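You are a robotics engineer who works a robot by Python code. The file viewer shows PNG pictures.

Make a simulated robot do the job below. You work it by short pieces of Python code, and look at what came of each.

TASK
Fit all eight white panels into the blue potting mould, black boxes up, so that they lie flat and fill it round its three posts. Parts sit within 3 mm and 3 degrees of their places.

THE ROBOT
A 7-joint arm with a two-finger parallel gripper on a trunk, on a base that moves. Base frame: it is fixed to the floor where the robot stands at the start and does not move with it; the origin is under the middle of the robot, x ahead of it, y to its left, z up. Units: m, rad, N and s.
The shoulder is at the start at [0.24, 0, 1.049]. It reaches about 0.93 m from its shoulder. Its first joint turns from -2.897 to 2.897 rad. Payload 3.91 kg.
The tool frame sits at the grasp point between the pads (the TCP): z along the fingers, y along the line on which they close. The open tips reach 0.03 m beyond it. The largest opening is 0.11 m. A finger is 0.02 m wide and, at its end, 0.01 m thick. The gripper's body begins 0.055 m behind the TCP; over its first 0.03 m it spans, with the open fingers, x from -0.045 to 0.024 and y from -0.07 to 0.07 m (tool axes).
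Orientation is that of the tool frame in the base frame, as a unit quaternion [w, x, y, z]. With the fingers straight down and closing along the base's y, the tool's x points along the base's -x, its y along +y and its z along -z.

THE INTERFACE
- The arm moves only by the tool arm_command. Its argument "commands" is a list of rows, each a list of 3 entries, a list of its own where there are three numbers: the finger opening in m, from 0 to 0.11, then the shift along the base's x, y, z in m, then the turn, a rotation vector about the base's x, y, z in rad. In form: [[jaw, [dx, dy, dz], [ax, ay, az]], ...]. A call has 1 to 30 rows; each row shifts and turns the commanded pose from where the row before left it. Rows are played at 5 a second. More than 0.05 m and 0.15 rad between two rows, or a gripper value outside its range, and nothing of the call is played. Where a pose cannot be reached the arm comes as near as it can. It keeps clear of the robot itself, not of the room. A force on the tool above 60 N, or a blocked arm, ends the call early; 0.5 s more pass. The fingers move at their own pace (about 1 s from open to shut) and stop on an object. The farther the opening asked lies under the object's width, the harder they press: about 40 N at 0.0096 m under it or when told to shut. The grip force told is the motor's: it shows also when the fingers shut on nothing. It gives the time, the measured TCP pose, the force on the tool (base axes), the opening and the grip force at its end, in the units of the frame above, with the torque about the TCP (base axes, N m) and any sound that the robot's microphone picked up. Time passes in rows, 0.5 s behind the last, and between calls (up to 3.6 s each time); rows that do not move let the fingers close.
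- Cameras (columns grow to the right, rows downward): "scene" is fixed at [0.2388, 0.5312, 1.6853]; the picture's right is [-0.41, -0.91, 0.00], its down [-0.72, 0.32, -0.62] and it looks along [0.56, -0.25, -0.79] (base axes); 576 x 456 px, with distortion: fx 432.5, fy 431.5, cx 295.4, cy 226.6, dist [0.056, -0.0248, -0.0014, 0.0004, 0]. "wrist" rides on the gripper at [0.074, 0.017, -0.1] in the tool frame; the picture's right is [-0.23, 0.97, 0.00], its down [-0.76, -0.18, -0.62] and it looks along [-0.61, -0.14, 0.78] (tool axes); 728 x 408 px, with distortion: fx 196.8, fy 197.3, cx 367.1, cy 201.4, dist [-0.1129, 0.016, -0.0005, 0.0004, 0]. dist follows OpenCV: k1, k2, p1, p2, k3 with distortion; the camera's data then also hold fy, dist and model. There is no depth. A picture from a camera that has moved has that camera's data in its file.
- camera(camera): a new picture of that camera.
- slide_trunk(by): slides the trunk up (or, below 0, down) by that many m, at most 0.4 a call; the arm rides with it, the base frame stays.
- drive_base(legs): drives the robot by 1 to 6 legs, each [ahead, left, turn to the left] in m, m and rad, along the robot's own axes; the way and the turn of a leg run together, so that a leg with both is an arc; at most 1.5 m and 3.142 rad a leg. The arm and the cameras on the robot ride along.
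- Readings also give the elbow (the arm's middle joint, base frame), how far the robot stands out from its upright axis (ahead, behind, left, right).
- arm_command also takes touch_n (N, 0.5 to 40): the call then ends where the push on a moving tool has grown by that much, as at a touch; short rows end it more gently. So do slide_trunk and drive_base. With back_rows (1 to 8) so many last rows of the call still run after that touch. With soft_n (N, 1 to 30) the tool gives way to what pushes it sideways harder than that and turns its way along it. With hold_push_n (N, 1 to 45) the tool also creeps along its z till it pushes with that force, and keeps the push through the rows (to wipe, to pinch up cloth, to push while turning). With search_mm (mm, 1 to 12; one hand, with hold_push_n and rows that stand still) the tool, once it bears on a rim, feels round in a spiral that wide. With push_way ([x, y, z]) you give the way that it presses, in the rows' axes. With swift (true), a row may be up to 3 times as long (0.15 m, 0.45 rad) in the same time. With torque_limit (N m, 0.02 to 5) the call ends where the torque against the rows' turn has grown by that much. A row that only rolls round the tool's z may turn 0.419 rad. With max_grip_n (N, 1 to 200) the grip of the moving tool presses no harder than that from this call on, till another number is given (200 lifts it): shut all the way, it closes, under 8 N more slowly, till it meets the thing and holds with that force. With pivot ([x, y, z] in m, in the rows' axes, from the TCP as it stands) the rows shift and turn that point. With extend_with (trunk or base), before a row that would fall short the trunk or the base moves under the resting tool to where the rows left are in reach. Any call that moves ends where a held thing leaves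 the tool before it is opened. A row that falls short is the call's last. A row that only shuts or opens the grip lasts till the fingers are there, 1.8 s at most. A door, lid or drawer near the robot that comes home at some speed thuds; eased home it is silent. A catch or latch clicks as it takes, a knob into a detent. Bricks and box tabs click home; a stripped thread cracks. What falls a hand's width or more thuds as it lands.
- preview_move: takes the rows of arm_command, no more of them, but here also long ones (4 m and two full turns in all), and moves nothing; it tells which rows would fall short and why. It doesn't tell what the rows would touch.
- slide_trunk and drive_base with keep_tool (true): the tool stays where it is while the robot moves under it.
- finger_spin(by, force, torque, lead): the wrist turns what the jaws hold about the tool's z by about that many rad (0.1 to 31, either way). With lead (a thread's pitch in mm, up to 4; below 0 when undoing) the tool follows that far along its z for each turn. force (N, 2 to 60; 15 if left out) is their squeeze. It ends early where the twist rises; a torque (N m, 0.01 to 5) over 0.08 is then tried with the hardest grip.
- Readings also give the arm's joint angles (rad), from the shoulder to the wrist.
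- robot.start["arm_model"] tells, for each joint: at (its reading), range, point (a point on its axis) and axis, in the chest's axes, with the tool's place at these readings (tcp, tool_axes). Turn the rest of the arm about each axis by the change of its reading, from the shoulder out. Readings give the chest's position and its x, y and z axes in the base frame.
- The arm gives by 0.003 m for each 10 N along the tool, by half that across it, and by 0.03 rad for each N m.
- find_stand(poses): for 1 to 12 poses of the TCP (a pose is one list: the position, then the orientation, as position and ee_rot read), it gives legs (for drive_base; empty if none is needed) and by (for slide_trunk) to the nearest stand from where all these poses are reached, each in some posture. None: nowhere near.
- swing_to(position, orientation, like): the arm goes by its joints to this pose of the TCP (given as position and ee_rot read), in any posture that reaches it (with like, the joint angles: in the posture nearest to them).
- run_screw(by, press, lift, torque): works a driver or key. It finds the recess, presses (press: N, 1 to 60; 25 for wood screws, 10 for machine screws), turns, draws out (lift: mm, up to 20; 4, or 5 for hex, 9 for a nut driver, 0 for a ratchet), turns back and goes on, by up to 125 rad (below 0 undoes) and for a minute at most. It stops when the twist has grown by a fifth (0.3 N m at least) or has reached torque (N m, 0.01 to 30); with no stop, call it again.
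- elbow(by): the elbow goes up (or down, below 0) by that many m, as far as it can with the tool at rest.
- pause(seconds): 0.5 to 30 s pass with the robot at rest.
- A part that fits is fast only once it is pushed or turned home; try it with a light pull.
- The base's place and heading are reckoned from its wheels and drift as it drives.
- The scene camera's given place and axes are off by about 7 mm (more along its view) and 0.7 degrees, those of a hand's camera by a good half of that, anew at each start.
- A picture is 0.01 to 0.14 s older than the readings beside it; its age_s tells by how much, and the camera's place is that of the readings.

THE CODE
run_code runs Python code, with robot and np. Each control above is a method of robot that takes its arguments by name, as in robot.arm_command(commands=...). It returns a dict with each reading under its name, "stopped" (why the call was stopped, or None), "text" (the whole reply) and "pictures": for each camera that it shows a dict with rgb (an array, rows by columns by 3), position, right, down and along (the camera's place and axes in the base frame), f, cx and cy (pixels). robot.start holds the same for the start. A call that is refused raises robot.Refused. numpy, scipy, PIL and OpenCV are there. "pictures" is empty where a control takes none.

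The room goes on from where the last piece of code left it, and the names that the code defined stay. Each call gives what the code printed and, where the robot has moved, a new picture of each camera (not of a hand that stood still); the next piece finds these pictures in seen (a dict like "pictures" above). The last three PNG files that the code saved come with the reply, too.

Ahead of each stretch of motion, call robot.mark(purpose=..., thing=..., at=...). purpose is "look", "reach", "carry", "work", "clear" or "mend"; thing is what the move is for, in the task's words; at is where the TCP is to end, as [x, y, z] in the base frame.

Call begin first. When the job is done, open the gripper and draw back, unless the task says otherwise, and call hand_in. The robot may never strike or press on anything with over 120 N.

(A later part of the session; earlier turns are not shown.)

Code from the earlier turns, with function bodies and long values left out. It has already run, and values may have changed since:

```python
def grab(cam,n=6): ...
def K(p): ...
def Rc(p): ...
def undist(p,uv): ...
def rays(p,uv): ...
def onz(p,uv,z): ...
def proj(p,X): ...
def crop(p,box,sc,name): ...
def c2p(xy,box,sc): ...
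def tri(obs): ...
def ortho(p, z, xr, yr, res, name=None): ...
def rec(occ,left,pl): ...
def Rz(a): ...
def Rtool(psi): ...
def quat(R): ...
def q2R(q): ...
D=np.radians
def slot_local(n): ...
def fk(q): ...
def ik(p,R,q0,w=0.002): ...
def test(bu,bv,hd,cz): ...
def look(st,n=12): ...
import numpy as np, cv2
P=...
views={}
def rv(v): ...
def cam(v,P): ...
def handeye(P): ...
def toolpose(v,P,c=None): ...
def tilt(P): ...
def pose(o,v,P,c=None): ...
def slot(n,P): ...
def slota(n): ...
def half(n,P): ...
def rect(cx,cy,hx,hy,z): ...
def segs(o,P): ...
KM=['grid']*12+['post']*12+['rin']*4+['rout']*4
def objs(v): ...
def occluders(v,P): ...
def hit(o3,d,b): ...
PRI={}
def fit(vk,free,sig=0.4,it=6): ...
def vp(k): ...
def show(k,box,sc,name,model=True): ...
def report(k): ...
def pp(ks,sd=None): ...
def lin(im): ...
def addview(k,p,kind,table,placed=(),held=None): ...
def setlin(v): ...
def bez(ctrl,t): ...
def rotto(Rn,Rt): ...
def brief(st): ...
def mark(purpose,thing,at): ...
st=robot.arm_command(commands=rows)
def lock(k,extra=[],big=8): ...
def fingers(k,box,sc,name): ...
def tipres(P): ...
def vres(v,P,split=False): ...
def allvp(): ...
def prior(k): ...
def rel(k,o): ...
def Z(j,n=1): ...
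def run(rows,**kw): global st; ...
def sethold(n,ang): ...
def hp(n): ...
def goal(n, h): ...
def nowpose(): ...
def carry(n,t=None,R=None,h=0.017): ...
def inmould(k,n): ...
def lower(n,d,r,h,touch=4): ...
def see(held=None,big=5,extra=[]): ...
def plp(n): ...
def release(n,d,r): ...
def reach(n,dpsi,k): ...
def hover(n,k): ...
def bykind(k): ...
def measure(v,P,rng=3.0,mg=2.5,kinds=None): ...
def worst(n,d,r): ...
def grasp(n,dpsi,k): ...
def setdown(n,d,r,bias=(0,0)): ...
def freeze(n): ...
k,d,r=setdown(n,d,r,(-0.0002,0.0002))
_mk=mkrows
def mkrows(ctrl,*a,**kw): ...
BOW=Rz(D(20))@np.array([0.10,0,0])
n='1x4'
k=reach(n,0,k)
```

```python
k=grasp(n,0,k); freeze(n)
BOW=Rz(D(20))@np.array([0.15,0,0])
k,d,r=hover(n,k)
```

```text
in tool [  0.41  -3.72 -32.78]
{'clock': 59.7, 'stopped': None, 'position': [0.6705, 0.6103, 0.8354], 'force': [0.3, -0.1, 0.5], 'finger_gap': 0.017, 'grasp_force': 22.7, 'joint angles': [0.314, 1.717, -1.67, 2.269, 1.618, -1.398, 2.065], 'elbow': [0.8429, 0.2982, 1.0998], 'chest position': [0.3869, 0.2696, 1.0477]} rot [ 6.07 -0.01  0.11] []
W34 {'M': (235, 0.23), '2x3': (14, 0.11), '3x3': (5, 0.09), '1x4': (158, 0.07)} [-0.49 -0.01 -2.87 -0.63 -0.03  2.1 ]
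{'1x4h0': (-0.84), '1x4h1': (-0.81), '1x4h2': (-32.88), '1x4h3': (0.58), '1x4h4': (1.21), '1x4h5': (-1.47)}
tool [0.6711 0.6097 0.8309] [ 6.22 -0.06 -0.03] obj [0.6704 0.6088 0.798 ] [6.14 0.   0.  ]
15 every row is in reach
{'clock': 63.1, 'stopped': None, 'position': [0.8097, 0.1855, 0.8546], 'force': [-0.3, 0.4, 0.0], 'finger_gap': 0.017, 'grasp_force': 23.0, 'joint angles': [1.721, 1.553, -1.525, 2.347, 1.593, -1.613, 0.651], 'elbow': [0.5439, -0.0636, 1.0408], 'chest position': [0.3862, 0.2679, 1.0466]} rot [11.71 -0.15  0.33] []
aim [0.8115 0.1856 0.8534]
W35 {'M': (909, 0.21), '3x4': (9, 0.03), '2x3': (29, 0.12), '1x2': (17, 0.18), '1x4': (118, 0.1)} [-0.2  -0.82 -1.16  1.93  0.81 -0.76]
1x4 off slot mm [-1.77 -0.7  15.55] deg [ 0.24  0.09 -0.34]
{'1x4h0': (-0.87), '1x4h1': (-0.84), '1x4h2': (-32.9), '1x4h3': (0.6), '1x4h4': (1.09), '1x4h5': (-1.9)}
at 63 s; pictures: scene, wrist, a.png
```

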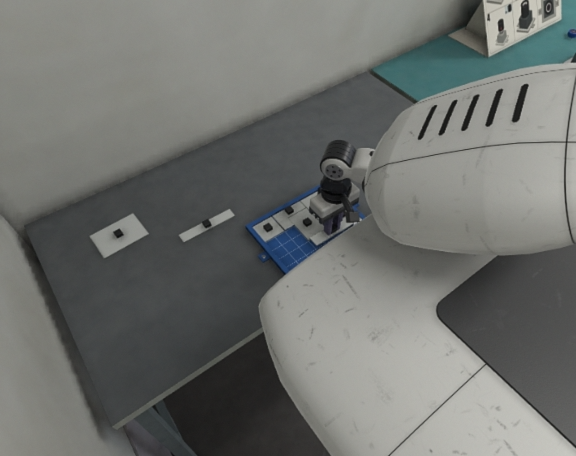

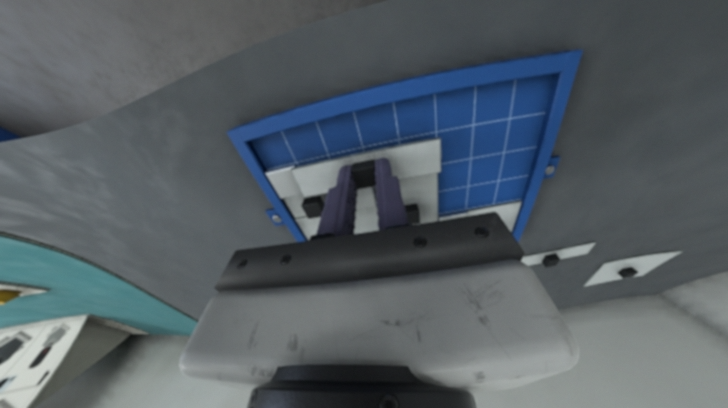

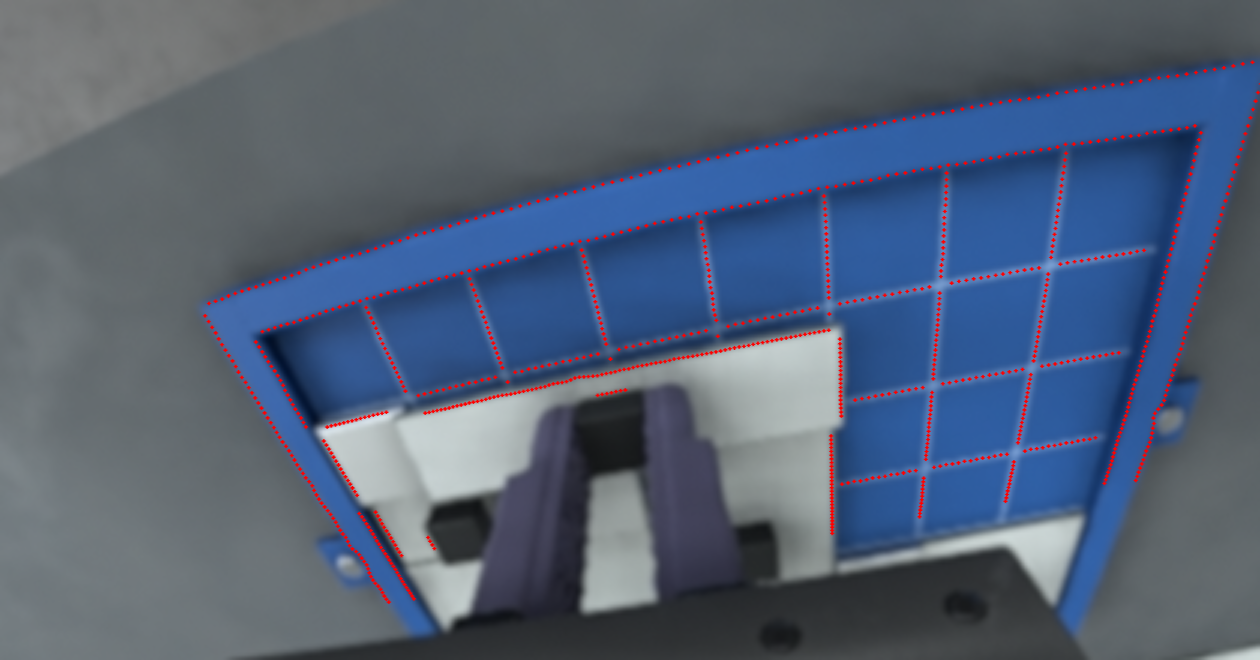

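```python
k,d,r=setdown(n,d,r,(0.0001,0.0001))
```

```text
{'clock': 64.0, 'stopped': None, 'position': [0.8113, 0.187, 0.8501], 'force': [0.0, 0.0, -0.4], 'finger_gap': 0.017, 'grasp_force': 23.4, 'joint angles': [1.716, 1.546, -1.538, 2.346, 1.58, -1.607, 0.648], 'elbow': [0.5494, -0.062, 1.0383], 'chest position': [0.3861, 0.2679, 1.0466]} rot [12.17 -0.02  0.23] []
W36 {'M': (895, 0.19), '3x4': (6, 0.03), '2x3': (28, 0.21), '1x2': (21, 0.12), '1x4': (121, 0.1)} [ 0.79 -0.89 -1.12  1.79  0.01 -0.51]
1x4 off slot mm [-0.23  0.66 10.77] deg [0.18 0.05 0.15]
worst 0.0005969535442431349
{'clock': 65.0, 'stopped': None, 'position': [0.8104, 0.1878, 0.8422], 'force': [1.0, 0.6, 3.3], 'finger_gap': 0.017, 'grasp_force': 23.1, 'joint angles': [1.716, 1.538, -1.559, 2.346, 1.557, -1.6, 0.648], 'elbow': [0.5497, -0.0646, 1.0361], 'chest position': [0.3861, 0.2679, 1.0467]} rot [12.06 -0.02  0.23] []
W37 {'M': (836, 0.31), '3x4': (3, 0.05), '2x3': (26, 0.17), '1x2': (25, 0.15), '1x4': (124, 0.06)} [ 0.61 -1.26 -0.71  2.77  0.83  1.14]
1x4 off slot mm [-0.05  0.65  2.99] deg [0.22 0.11 0.18]
{'1x4h0': (-0.68), '1x4h1': (-0.85), '1x4h2': (-32.82), '1x4h3': (0.48), '1x4h4': (1.43), '1x4h5': (-0.87)}
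at 65 s; pictures: scene, wrist, a.png
```

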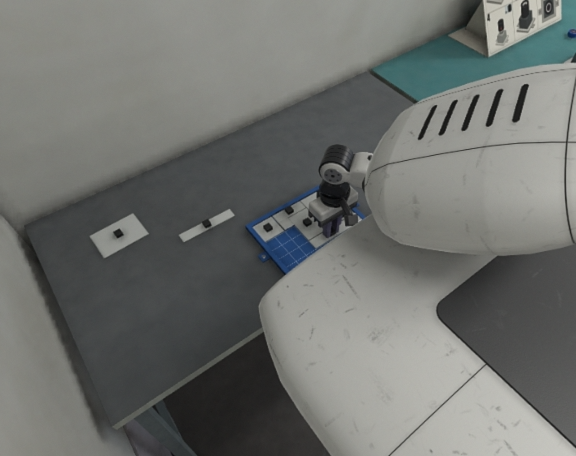

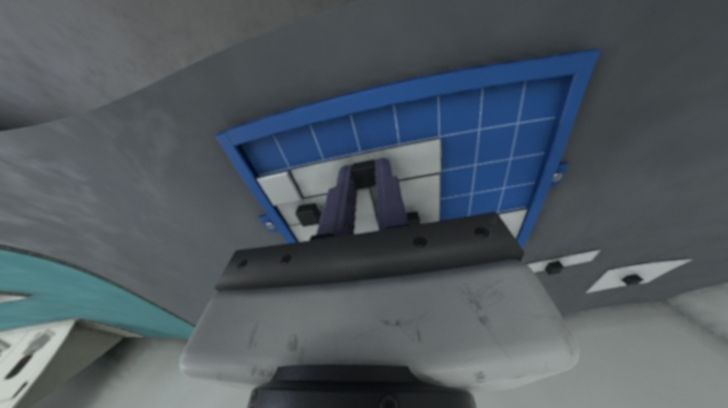

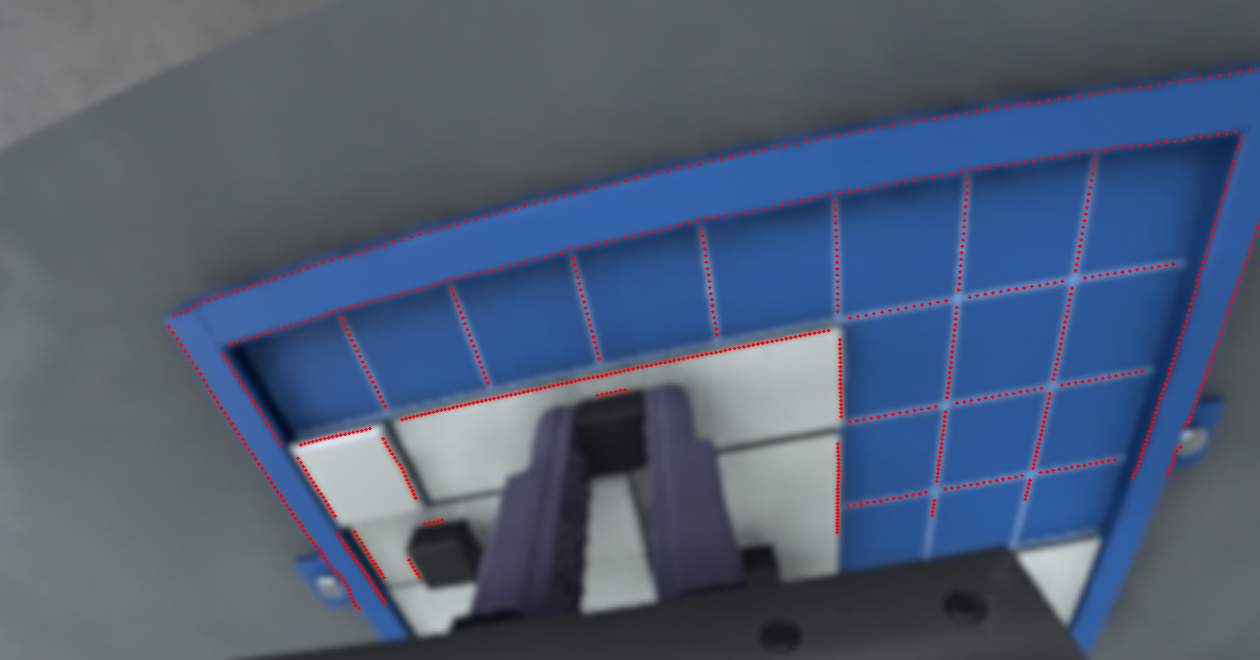

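```python
OPEN=0.034
k=release(n,d,r)
assert st['finger_gap']>0.028
BOW=np.zeros(3)
n='1x5'; k=reach(n,0,k); show(k,(230,60,510,250),4,'a.png')
```

```text
{'clock': 65.8, 'stopped': None, 'position': [0.8108, 0.1867, 0.8405], 'force': [-0.9, 2.5, 2.2], 'finger_gap': 0.0338, 'grasp_force': 0.0, 'joint angles': [1.714, 1.536, -1.559, 2.347, 1.557, -1.599, 0.649], 'elbow': [0.5484, -0.0656, 1.0364], 'chest position': [0.386, 0.268, 1.0467]} rot [12.17 -0.02  0.23] []
W38 {'M': (829, 0.34), '3x4': (2, 0.07), '2x3': (10, 0.21), '1x2': (14, 0.13), '1x4': (127, 0.06)} [-0.08  0.15 -1.35  2.61  1.32 -0.09]
1x4 off slot mm [ 0.2  -0.59  2.8 ] deg [0.   0.   0.07]
12 every row is in reach
{'clock': 68.6, 'stopped': None, 'position': [0.9747, 0.4631, 0.8333], 'force': [-0.1, -0.2, 0.7], 'finger_gap': 0.0339, 'grasp_force': 0.1, 'joint angles': [0.759, 1.574, -1.599, 1.731, 1.573, -1.545, 1.009], 'elbow': [0.8137, 0.14, 1.0497], 'chest position': [0.387, 0.2683, 1.0467]} rot [11.02  0.13 -0.1 ] []
aim [0.973  0.4622 0.833 ]
W39 {'M': (130, 0.64), '1x5': (185, 0.12), '3x4': (71, 0.14), '3x3': (1, 0.73), '1x3': (76, 0.1), '2x2': (55, 0.62)} [1.91 0.8  0.09 2.26 6.7  1.28]
tool [0.9755 0.4641 0.8323] [10.97  0.48  0.02] obj [0.973  0.4622 0.7998] [11.35  0.    0.  ]
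at 69 s; pictures: scene, wrist, a.png
```

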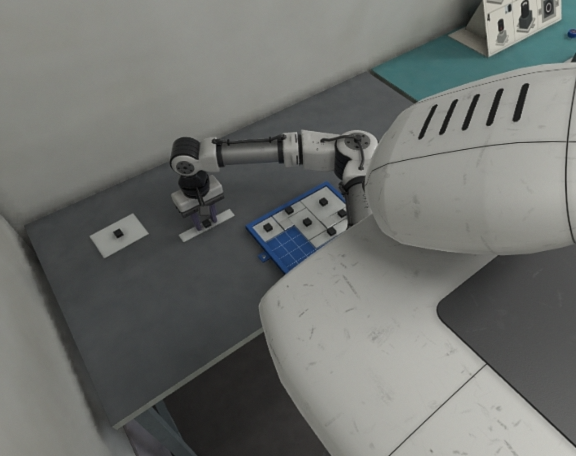

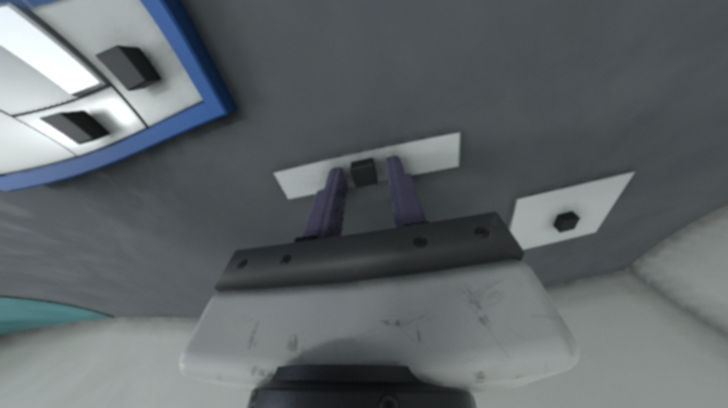

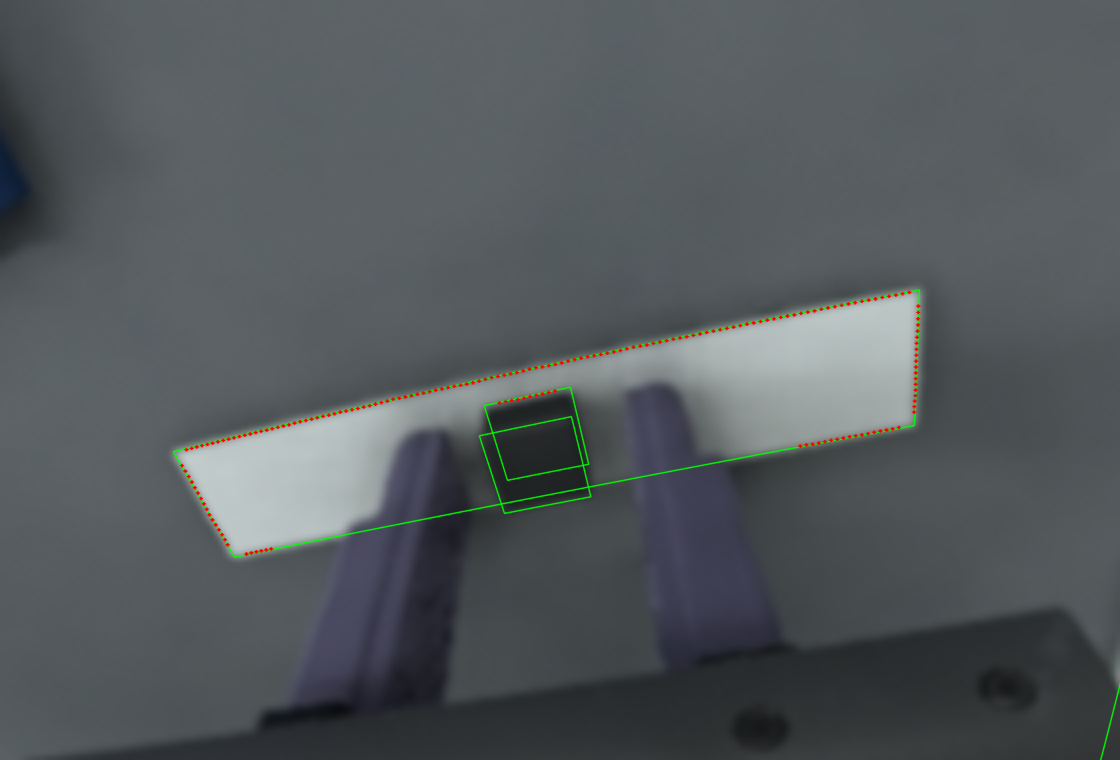

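```python
k=grasp(n,0,k); freeze(n)
k,d,r=hover(n,k)
```

```text
in tool [ -2.62  -1.32 -32.61]
{'clock': 69.7, 'stopped': None, 'position': [0.9726, 0.4609, 0.8335], 'force': [-0.1, -0.4, -0.4], 'finger_gap': 0.0174, 'grasp_force': 22.6, 'joint angles': [0.764, 1.576, -1.597, 1.74, 1.573, -1.545, 1.012], 'elbow': [0.8122, 0.1377, 1.0459], 'chest position': [0.3872, 0.2684, 1.0466]} rot [11.02  0.13 -0.1 ] []
W40 {'M': (190, 0.37), '3x4': (69, 0.09), '3x3': (4, 0.54), '1x3': (77, 0.1), '2x2': (69, 0.31), '1x5': (198, 0.07)} [ 0.88  3.15 -0.05 -3.3   1.25 -0.15]
{'1x5h0': (-1.27), '1x5h1': (-0.8), '1x5h2': (-32.79), '1x5h3': (0.28), '1x5h4': (0.34), '1x5h5': (2.6)}
tool [0.9737 0.4637 0.8328] [10.91  0.3  -0.26] obj [0.9725 0.4625 0.8001] [11.06  0.32 -0.24]
12 every row is in reach
{'clock': 72.6, 'stopped': None, 'position': [0.7828, 0.1624, 0.8546], 'force': [-0.4, 0.3, -0.8], 'finger_gap': 0.0167, 'grasp_force': 22.4, 'joint angles': [1.834, 1.531, -1.524, 2.4, 1.581, -1.635, 0.583], 'elbow': [0.5051, -0.0691, 1.0372], 'chest position': [0.387, 0.2686, 1.05]} rot [12.17  0.33  0.15] []
aim [0.7855 0.1647 0.8533]
W41 {'M': (527, 0.36), '3x4': (3, 0.14), '2x3': (8, 0.16), '1x4': (13, 0.13), '1x5': (159, 0.09)} [-0.6  -0.47 -0.57  2.64  2.39  1.92]
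1x5 off slot mm [-2.85 -2.07 16.13] deg [0.08 0.38 0.36]
{'1x5h0': (-1.34), '1x5h1': (-0.78), '1x5h2': (-32.82), '1x5h3': (0.32), '1x5h4': (0.07), '1x5h5': (2.48)}
at 73 s; pictures: scene, wrist, a.png
```

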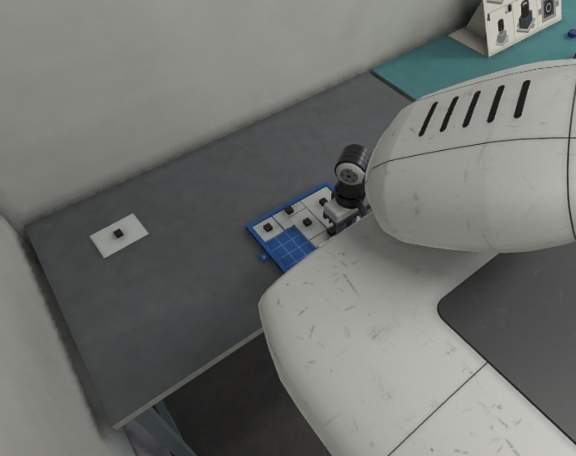

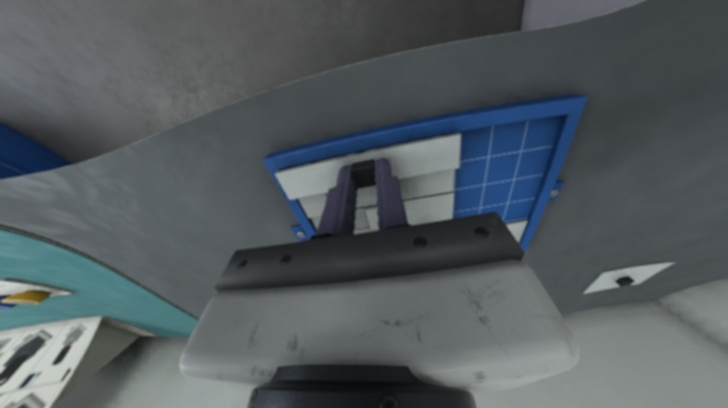

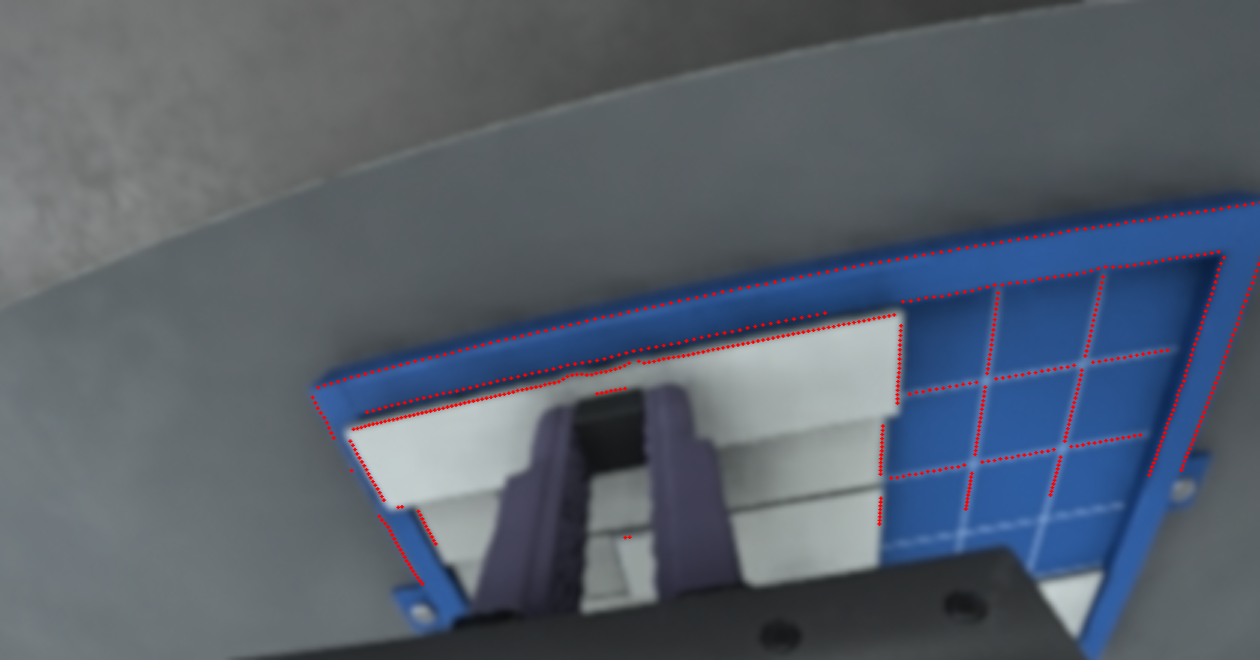

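```python
for kk in('W29','W35','W36','W37',k):
    v=views[kk];m=v['m']['M'];r_=vres(v,P,True)['M']
    print(kk,[(KM[i]+str(i),int((m[:,0]==i).sum()),round(float(np.median(r_[m[:,0]==i])),2)) for i in np.unique(m[:,0]).astype(int) if i>=24 or kk==k])
def edgebias(keys):
    B={}
    for kk in keys:
        v=views[kk]
        for o,r_ in vres(v,P,True).items():
            if o==v['held'] or o in v['table']: continue
            m=v['m'][o]
            for i in np.unique(m[:,0]).astype(int):
                if o=='M' and i<12: continue
                B.setdefault((o,i),[]).extend(r_[m[:,0]==i])
    return {q:np.median(x) for q,x in B.items() if len(x)>=8}
def refine(k,B,wr=0.6):
    v=views[k]; measure(v,P,1.8,2.5)
    for o,m in v['m'].items():
        for i in np.unique(m[:,0]).astype(int):
            if (o,i) in B:
                s_=m[:,0]==i; m[s_,2:4]-=m[s_,4:6]*B[o,i]
                if o=='M': m[s_,6]=wr
    for i,mu in zip((3,4,5),(.0017,.0008,0)): PRI['%s_%d'%(k,i)]=(mu,.001)
    fit([k],vp(k)+hp(v['held'])); report(k); return inmould(k,v['held'])
B=edgebias(['W35','W36'])
d,r=refine(k,B)
```

```text
W29 [('rin25', 62, -0.69), ('rin26', 94, -0.51), ('rin27', 21, 0.26), ('rout29', 55, 0.57), ('rout30', 71, 0.24), ('rout31', 55, 0.37)]
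W35 [('rin25', 69, -0.78), ('rin26', 118, -0.35), ('rin27', 47, 0.48), ('rout29', 69, 0.37), ('rout30', 118, 0.48), ('rout31', 67, 0.04)]
W36 [('rin25', 67, -0.84), ('rin26', 118, -0.37), ('rin27', 46, 0.48), ('rout29', 64, 0.39), ('rout30', 118, 0.52), ('rout31', 66, 0.04)]
W37 [('rin25', 62, -0.89), ('rin26', 118, -0.4), ('rin27', 41, 0.44), ('rout29', 59, 0.46), ('rout30', 118, 0.53), ('rout31', 62, -0.04)]
W41 [('grid0', 37, 0.07), ('grid1', 39, -0.05), ('grid10', 45, 0.02), ('grid11', 44, -0.02), ('post18', 2, -0.37), ('post23', 10, -0.23), ('rin25', 44, -0.69), ('rin26', 109, 0.06), ('rout29', 49, 0.34), ('rout30', 118, 0.34), ('rout31', 30, 0.14)]
W41 {'M': (530, 0.16), '3x4': (3, 0.21), '2x3': (8, 0.06), '1x4': (13, 0.07), '1x5': (160, 0.09)} [-0.86 -0.28 -0.57  1.74  1.16  1.51]
1x5 off slot mm [-2.94 -2.01 16.23] deg [0.02 0.32 0.33]
at 73 s; pictures: none, as the robot has not moved
```

```python
lower(n,d*[.85,.85,1],r*.8,0.0103); k=see(n,3); inmould(k,n); d,r=refine(k,B); print('worst',worst(n,d,r))
if st['stopped'] is None and worst(n,d,r)<0.001:
    lower(n,d*[.7,.7,1],r*.6,0.0015); k=see(n,3); inmould(k,n); d,r=refine(k,B); pp(hp(n))
show(k,(200,60,620,260),3,'a.png',False)
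```

```text
{'clock': 73.4, 'stopped': None, 'position': [0.7859, 0.164, 0.849], 'force': [0.2, -0.7, -0.3], 'finger_gap': 0.0167, 'grasp_force': 22.3, 'joint angles': [1.826, 1.524, -1.541, 2.398, 1.56, -1.625, 0.595], 'elbow': [0.5109, -0.0708, 1.0357], 'chest position': [0.3869, 0.2686, 1.0499]} rot [11.59 -0.1  -0.13] []
W42 {'M': (561, 0.34), '3x4': (2, 0.05), '2x3': (7, 0.24), '1x4': (14, 0.09), '1x5': (158, 0.07)} [-0.13 -0.19 -0.87  1.15  1.16  0.09]
1x5 off slot mm [ 0.08 -0.67 10.65] deg [-0.13  0.02 -0.09]
W42 {'M': (561, 0.12), '3x4': (2, 0.03), '2x3': (7, 0.12), '1x4': (14, 0.08), '1x5': (158, 0.07)} [-0.15 -0.25 -0.91  1.28  0.83  0.57]
1x5 off slot mm [ 0.11 -0.68 10.64] deg [-0.13  0.   -0.07]
worst 0.00070038114629006
{'clock': 75.0, 'stopped': "stopped in row 4: the force on the tool changed by as much as was asked; the commanded pose now lies on the row's line, as far along as the tool got", 'position': [0.7852, 0.1648, 0.8409], 'force': [-0.1, 0.3, 0.2], 'finger_gap': 0.0167, 'grasp_force': 22.5, 'joint angles': [1.827, 1.513, -1.562, 2.398, 1.538, -1.62, 0.595], 'elbow': [0.5092, -0.0688, 1.0307], 'chest position': [0.3868, 0.2686, 1.0499]} rot [11.59  0.02 -0.23] []
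W43 {'M': (504, 0.32), '2x3': (3, 0.36), '1x4': (17, 0.06), '1x5': (25, 0.12)} [0.45 0.26 0.07 0.48 0.48 1.35]
1x5 off slot mm [ 0.17 -0.5   2.83] deg [-0.16  0.15  0.02]
W43 {'M': (504, 0.11), '2x3': (3, 0.1), '1x4': (17, 0.1), '1x5': (25, 0.12)} [0.18 0.17 0.02 1.1  0.04 0.32]
1x5 off slot mm [-0.05 -0.53  2.82] deg [-0.13  0.12 -0.04]
{'1x5h0': (-1.21), '1x5h1': (-0.76), '1x5h2': (-32.74), '1x5h3': (0.37), '1x5h4': (0.36), '1x5h5': (2.7)}
at 75 s; pictures: scene, wrist, a.png
```

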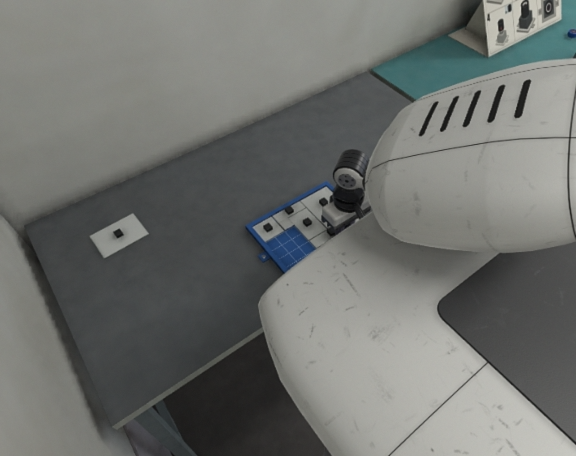

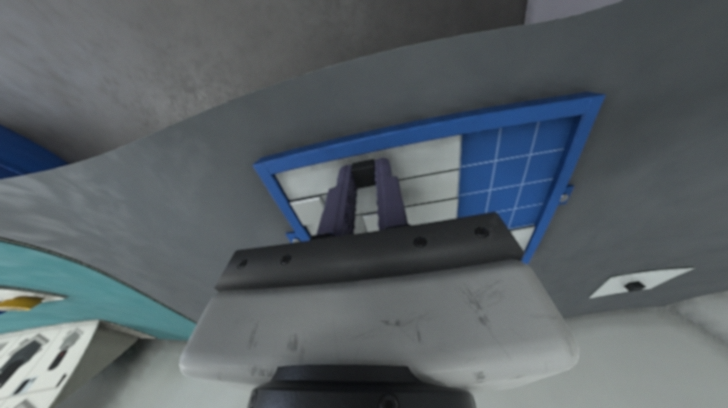

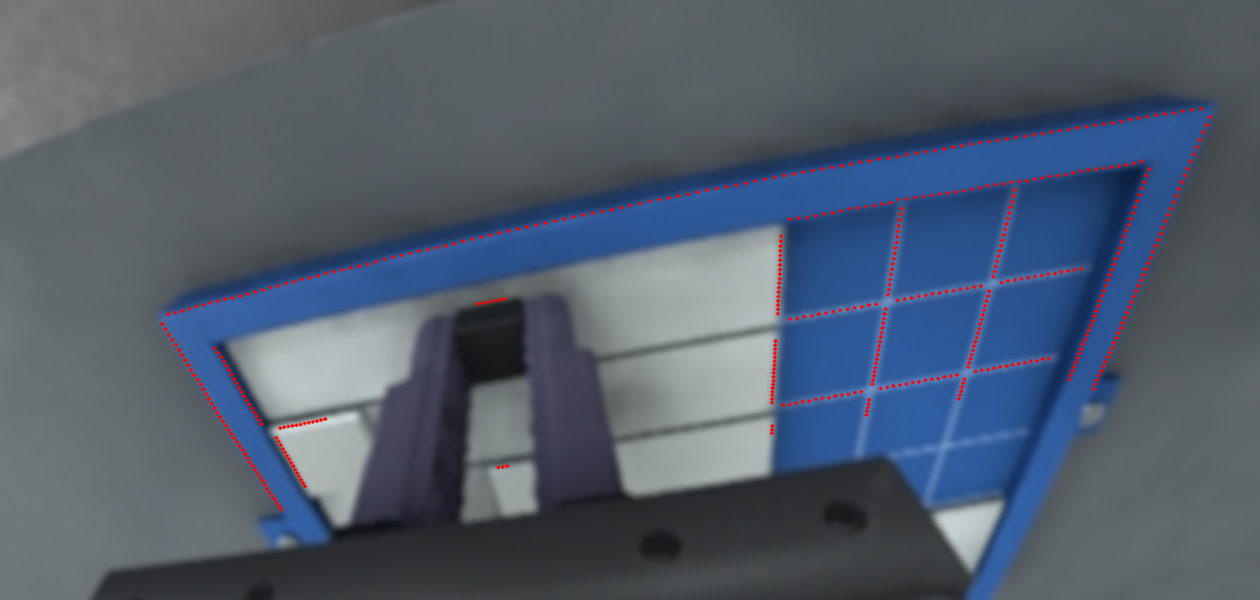

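```python
k=release(n,d,r)
assert st['finger_gap']>0.028
n='3x4'; k=reach(n,np.pi/2,k); show(k,(230,60,510,250),4,'a.png')
```

```text
{'clock': 75.8, 'stopped': None, 'position': [0.7852, 0.1647, 0.8409], 'force': [-0.5, -0.1, -0.6], 'finger_gap': 0.0341, 'grasp_force': 0.1, 'joint angles': [1.827, 1.513, -1.562, 2.398, 1.536, -1.62, 0.595], 'elbow': [0.509, -0.0681, 1.0316], 'chest position': [0.3869, 0.2686, 1.0499]} rot [11.59  0.02 -0.23] []
W44 {'M': (482, 0.31), '2x3': (3, 0.46), '1x4': (25, 0.07), '1x5': (29, 0.07)} [ 0.39  0.34 -0.14  0.67 -0.09  0.95]
1x5 off slot mm [ 0.26 -0.47  2.8 ] deg [0.   0.   0.02]
18 every row is in reach
{'clock': 79.8, 'stopped': None, 'position': [1.032, 0.6744, 0.8338], 'force': [-0.3, -0.2, -1.2], 'finger_gap': 0.0341, 'grasp_force': 0.0, 'joint angles': [0.106, 1.562, -1.578, 0.97, 1.571, -1.559, -0.744], 'elbow': [0.8354, 0.372, 1.0411], 'chest position': [0.3862, 0.2693, 1.0457]} rot [105.27  -0.34   0.12] []
aim [1.0353 0.6745 0.833 ]
W45 {'3x4': (208, 0.06)} [ 2.36  0.81 -0.2  -0.93  2.89  1.83]
tool [1.0347 0.6757 0.8327] [105.27  -0.13   0.12] obj [1.0353 0.6745 0.7998] [15.11  0.    0.  ]
at 80 s; pictures: scene, wrist, a.png
```

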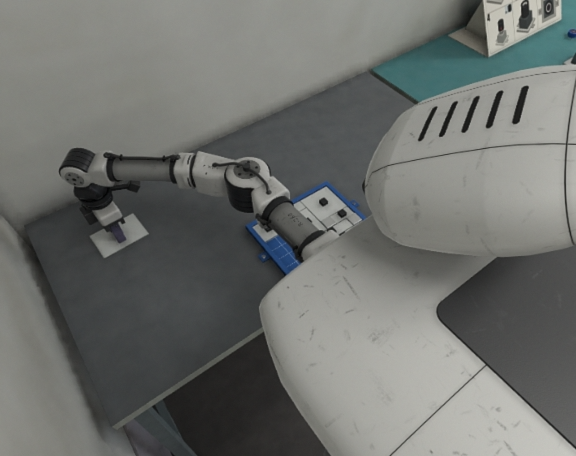

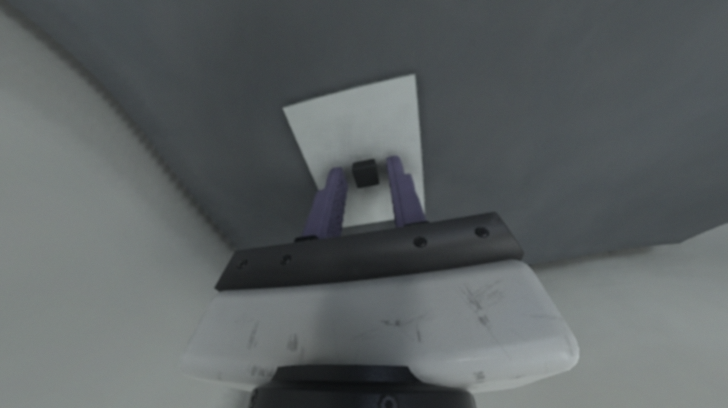

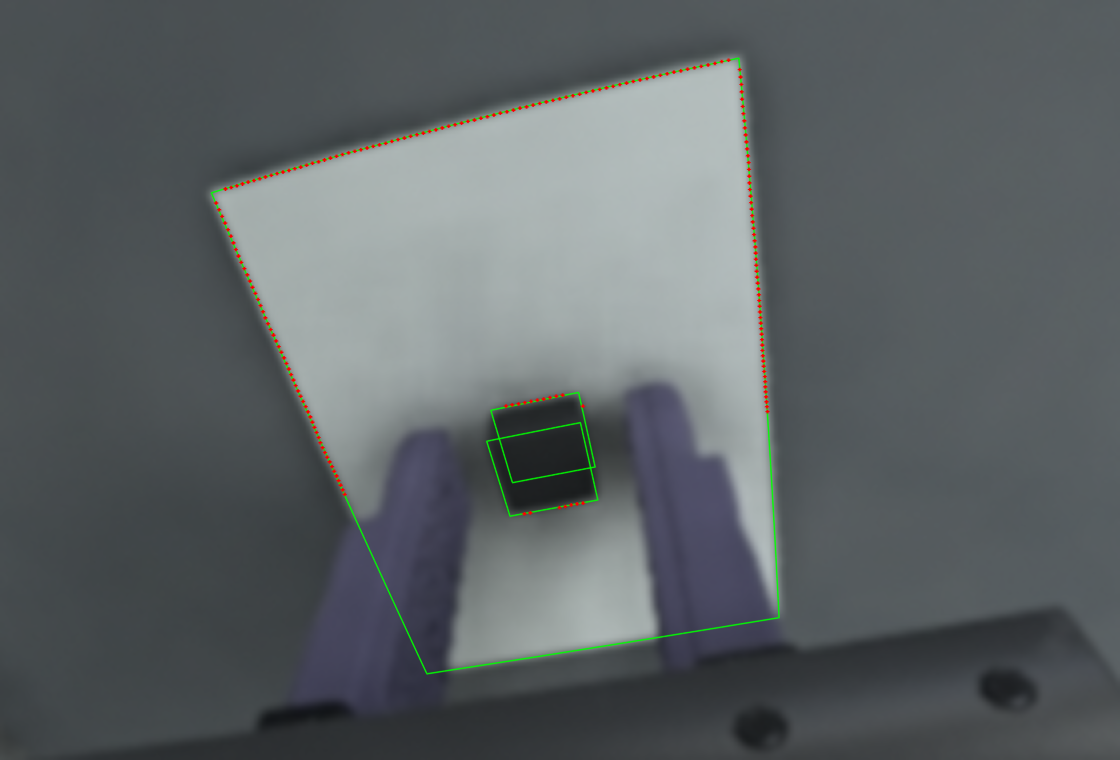

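```python
k=grasp(n,np.pi/2,k); freeze(n)
k,d,r=hover(n,k); bykind(k)
```

```text
in tool [ -1.33  -0.3  -32.96]
{'clock': 80.8, 'stopped': None, 'position': [1.0344, 0.6737, 0.834], 'force': [0.0, 0.6, -0.1], 'finger_gap': 0.0175, 'grasp_force': 23.5, 'joint angles': [0.108, 1.56, -1.578, 0.97, 1.569, -1.557, -0.747], 'elbow': [0.8373, 0.3715, 1.044], 'chest position': [0.3867, 0.2689, 1.0453]} rot [ 1.0527e+02 -5.0000e-01  1.0000e-01] []
W46 {'3x4': (227, 0.07)} [ 0. -0.  0. -0.  0.  0.]
{'3x4h0': (0.17), '3x4h1': (-0.78), '3x4h2': (-32.88), '3x4h3': (-0.03), '3x4h4': (1.48), '3x4h5': (-1570.8)}
tool [1.0335 0.6734 0.8331] [ 1.0511e+02 -1.7000e-01 -5.0000e-02] obj [1.0343 0.6739 0.8003] [15.11 -0.05  0.08]
17 every row is in reach
{'clock': 84.6, 'stopped': None, 'position': [0.807, 0.2923, 0.8538], 'force': [0.1, -0.3, -0.3], 'finger_gap': 0.017, 'grasp_force': 22.6, 'joint angles': [1.436, 1.602, -1.539, 2.414, 1.613, -1.567, 0.998], 'elbow': [0.6462, -0.0313, 1.0585], 'chest position': [0.3852, 0.2695, 1.0467]} rot [11.82 -0.13  0.1 ] []
aim [0.8037 0.2917 0.8534]
W47 {'M': (400, 0.37), '2x3': (13, 0.26), '3x3': (6, 0.33), '1x2': (17, 0.26), '1x4': (25, 0.19), '1x5': (131, 0.08), '3x4': (174, 0.06)} [ 2.27 -0.2  -0.12 -0.95  4.18  3.21]
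3x4 off slot mm [ 3.18 -0.55 15.25] deg [-0.23  0.17  0.  ]
{'3x4h0': (0.13), '3x4h1': (-0.74), '3x4h2': (-32.88), '3x4h3': (0.05), '3x4h4': (1.1), '3x4h5': (-1570.77)}
M [('grid10', 2, -0.03), ('grid11', 2, 0.1), ('post17', 13, -0.67), ('post18', 2, 0.55), ('post21', 12, -1.14), ('post23', 12, 0.47), ('rin25', 3, -1.17), ('rin26', 59, -0.14), ('rin27', 47, 0.57), ('rout29', 76, 0.19), ('rout30', 117, -0.01), ('rout31', 55, 0.25)]
2x3 [('btop6', 6, -0.48), ('bbot9', 7, 0.13)]
3x3 [('pan3', 2, -0.26), ('bbot10', 4, -0.22)]
1x2 [('pan3', 5, -0.18), ('bbot9', 7, 0.03), ('bbot10', 5, -0.23)]
1x4 [('btop7', 9, -0.13), ('bbot9', 9, -0.14), ('bbot10', 7, -0.07)]
1x5 [('pan1', 1, -0.35), ('pan2', 93, 0.0), ('pan3', 12, -0.07), ('btop7', 9, -0.24), ('bbot9', 9, -0.2), ('bbot10', 7, 0.16)]
3x4 [('pan2', 87, 0.0), ('pan3', 76, 0.01), ('btop5', 4, 0.06), ('bbot11', 7, 0.04)]
at 85 s; pictures: scene, wrist, a.png
```

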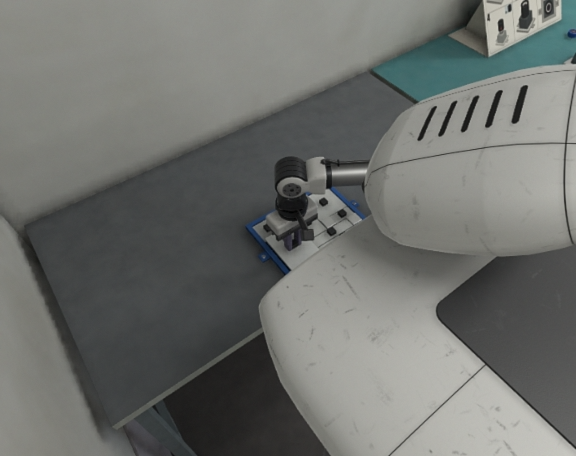

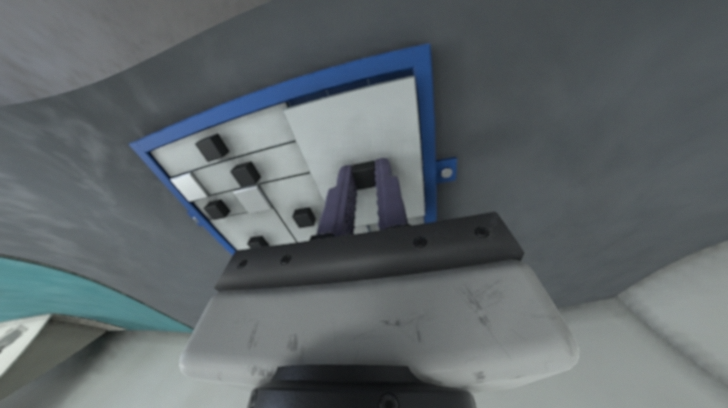

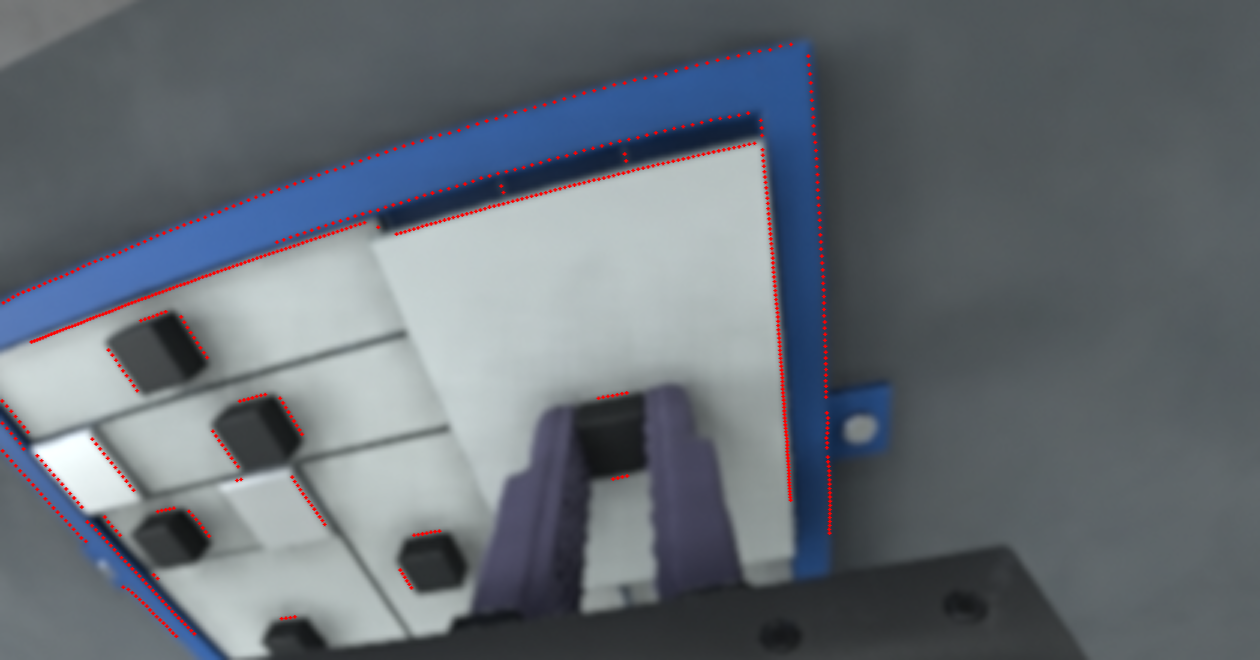

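```python
B1=edgebias(['W29','W30','W35','W36']); B2=edgebias(['W23','W24'])
B={q:x for q,x in B1.items() if q in(('M',26),('M',30),('M',27),('M',31))}
B.update({q:x for q,x in B2.items() if q[0]=='M' and q[1] in(25,29,27,31,17,21,23)})
print({(q[0],int(q[1])):round(float(x),2) for q,x in B.items()})
d1,r1=d,r
d,r=refine(k,B)
d=(d+d1)/2;r=(r+r1)/2
b=np.array([0.0001,-0.0002,0])
lower(n,(d-b)*[.82,.82,1],r*.8,0.0103); k=see(n,3); d1,r1=inmould(k,n); d,r=refine(k,B); print('worst',worst(n,d-b,r))
show(k,(160,30,580,250),3,'a.png',False)
```

```text
{('M', 26): -0.4, ('M', 27): 0.77, ('M', 30): 0.4, ('M', 31): 0.34, ('M', 23): 0.72, ('M', 25): -1.11, ('M', 29): -0.01}
W47 {'M': (399, 0.33), '2x3': (12, 0.1), '3x3': (7, 0.44), '1x2': (17, 0.22), '1x4': (25, 0.1), '1x5': (130, 0.21), '3x4': (174, 0.06)} [ 1.87 -0.43 -0.09  0.55  0.94  1.86]
3x4 off slot mm [ 3.2  -0.68 15.52] deg [-0.19 -0.03 -0.07]
{'clock': 85.5, 'stopped': None, 'position': [0.8028, 0.2936, 0.8496], 'force': [-0.5, -0.7, -1.1], 'finger_gap': 0.017, 'grasp_force': 22.8, 'joint angles': [1.44, 1.597, -1.552, 2.424, 1.6, -1.562, 1.005], 'elbow': [0.6442, -0.0325, 1.0558], 'chest position': [0.3852, 0.2695, 1.0467]} rot [11.82 -0.24  0.09] []
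W48 {'M': (368, 0.37), '2x3': (11, 0.17), '3x3': (6, 0.24), '1x2': (16, 0.27), '1x4': (25, 0.29), '1x5': (111, 0.1), '3x4': (176, 0.06)} [ 0.63 -0.32 -0.3  -0.54  2.41 -0.15]
3x4 off slot mm [ 0.04  0.65 10.89] deg [-0.25  0.07 -0.01]
W48 {'M': (370, 0.28), '2x3': (11, 0.31), '3x3': (6, 0.06), '1x2': (16, 0.19), '1x4': (25, 0.1), '1x5': (110, 0.15), '3x4': (176, 0.06)} [ 0.48 -0.51 -0.04  1.13  1.14 -1.27]
3x4 off slot mm [ 0.06  0.6  11.24] deg [-0.17 -0.02 -0.08]
worst 0.000881320545538014
at 86 s; pictures: scene, wrist, a.png
```

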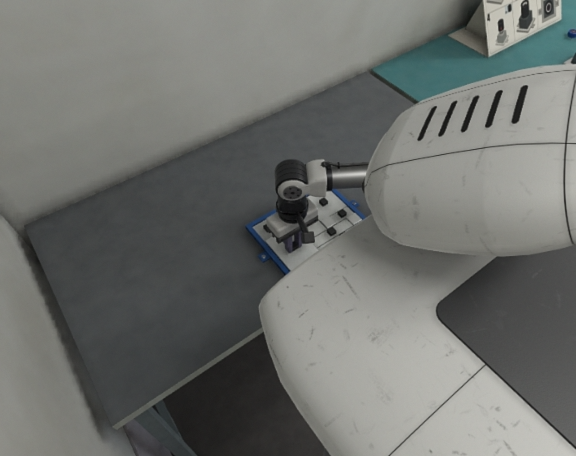

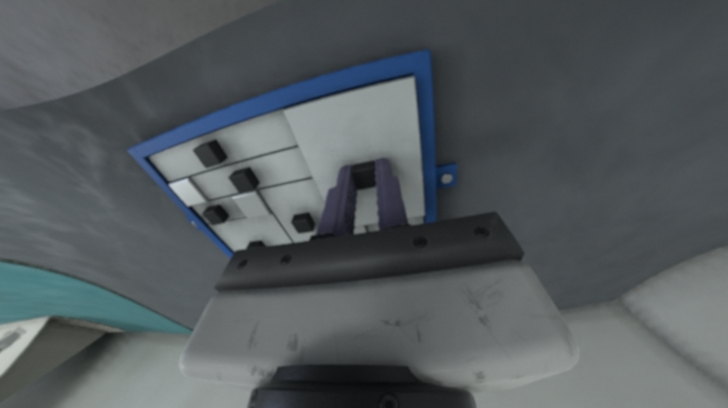

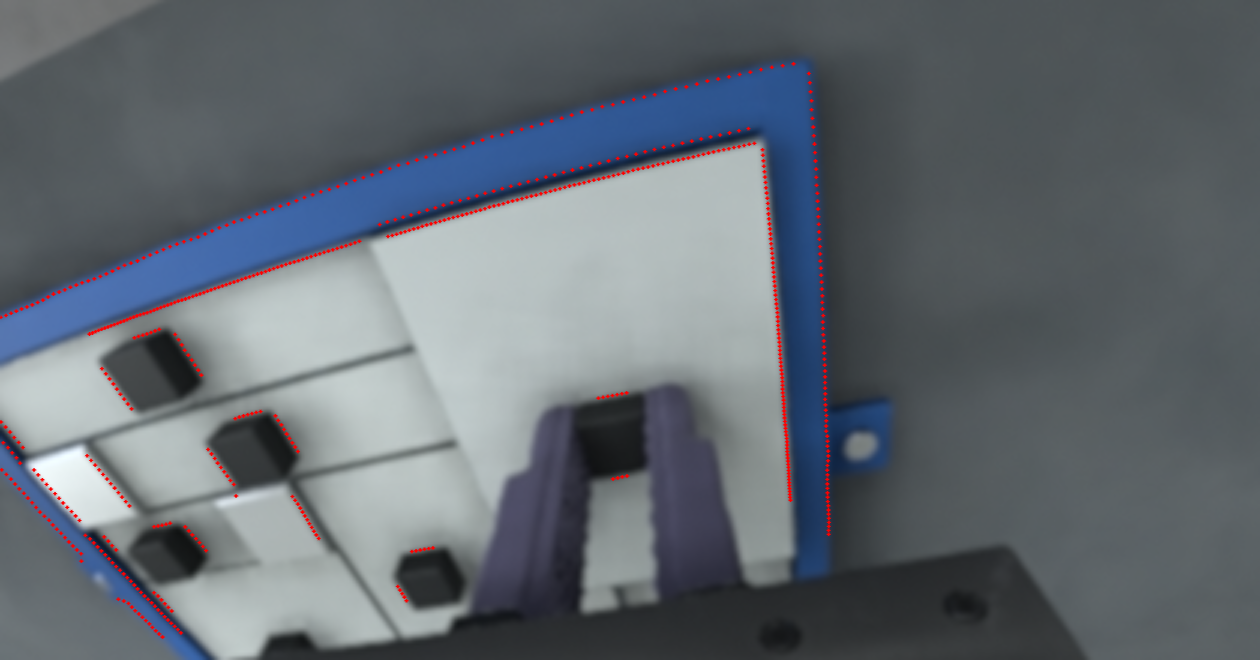

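```python
d=(d+d1)/2
lower(n,(d-b)*[.7,.85,1],r*0,0.0015); k=see(n,3); d1,r1=inmould(k,n); d,r=refine(k,B); pp(hp(n))
show(k,(160,30,580,250),3,'a.png',False)
```

```text
{'clock': 86.6, 'stopped': "stopped in row 3: the force on the tool changed by as much as was asked; the commanded pose now lies on the row's line, as far along as the tool got", 'position': [0.8028, 0.2913, 0.8462], 'force': [0.4, 0.3, -0.7], 'finger_gap': 0.017, 'grasp_force': 22.8, 'joint angles': [1.443, 1.592, -1.56, 2.426, 1.59, -1.56, 1.004], 'elbow': [0.6441, -0.0326, 1.0522], 'chest position': [0.3852, 0.2695, 1.0467]} rot [11.82 -0.24  0.09] []
W49 {'M': (391, 0.44), '2x3': (8, 0.13), '3x3': (10, 0.23), '1x2': (17, 0.15), '1x4': (25, 0.26), '1x5': (112, 0.1), '3x4': (177, 0.06)} [-0.2   1.38 -1.48 -1.8   1.46  0.79]
3x4 off slot mm [-0.3  -0.2   7.69] deg [-0.28  0.03 -0.02]
W49 {'M': (405, 0.27), '2x3': (8, 0.21), '3x3': (10, 0.07), '1x2': (17, 0.28), '1x4': (25, 0.22), '1x5': (112, 0.15), '3x4': (177, 0.06)} [-0.23  0.93 -0.84  1.44  1.25 -0.18]
3x4 off slot mm [-0.32 -0.27  8.35] deg [-0.1  -0.02 -0.07]
{'3x4h0': (0.15), '3x4h1': (-0.75), '3x4h2': (-32.88), '3x4h3': (0.04), '3x4h4': (1.24), '3x4h5': (-1571.18)}
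at 87 s; pictures: scene, wrist, a.png
```

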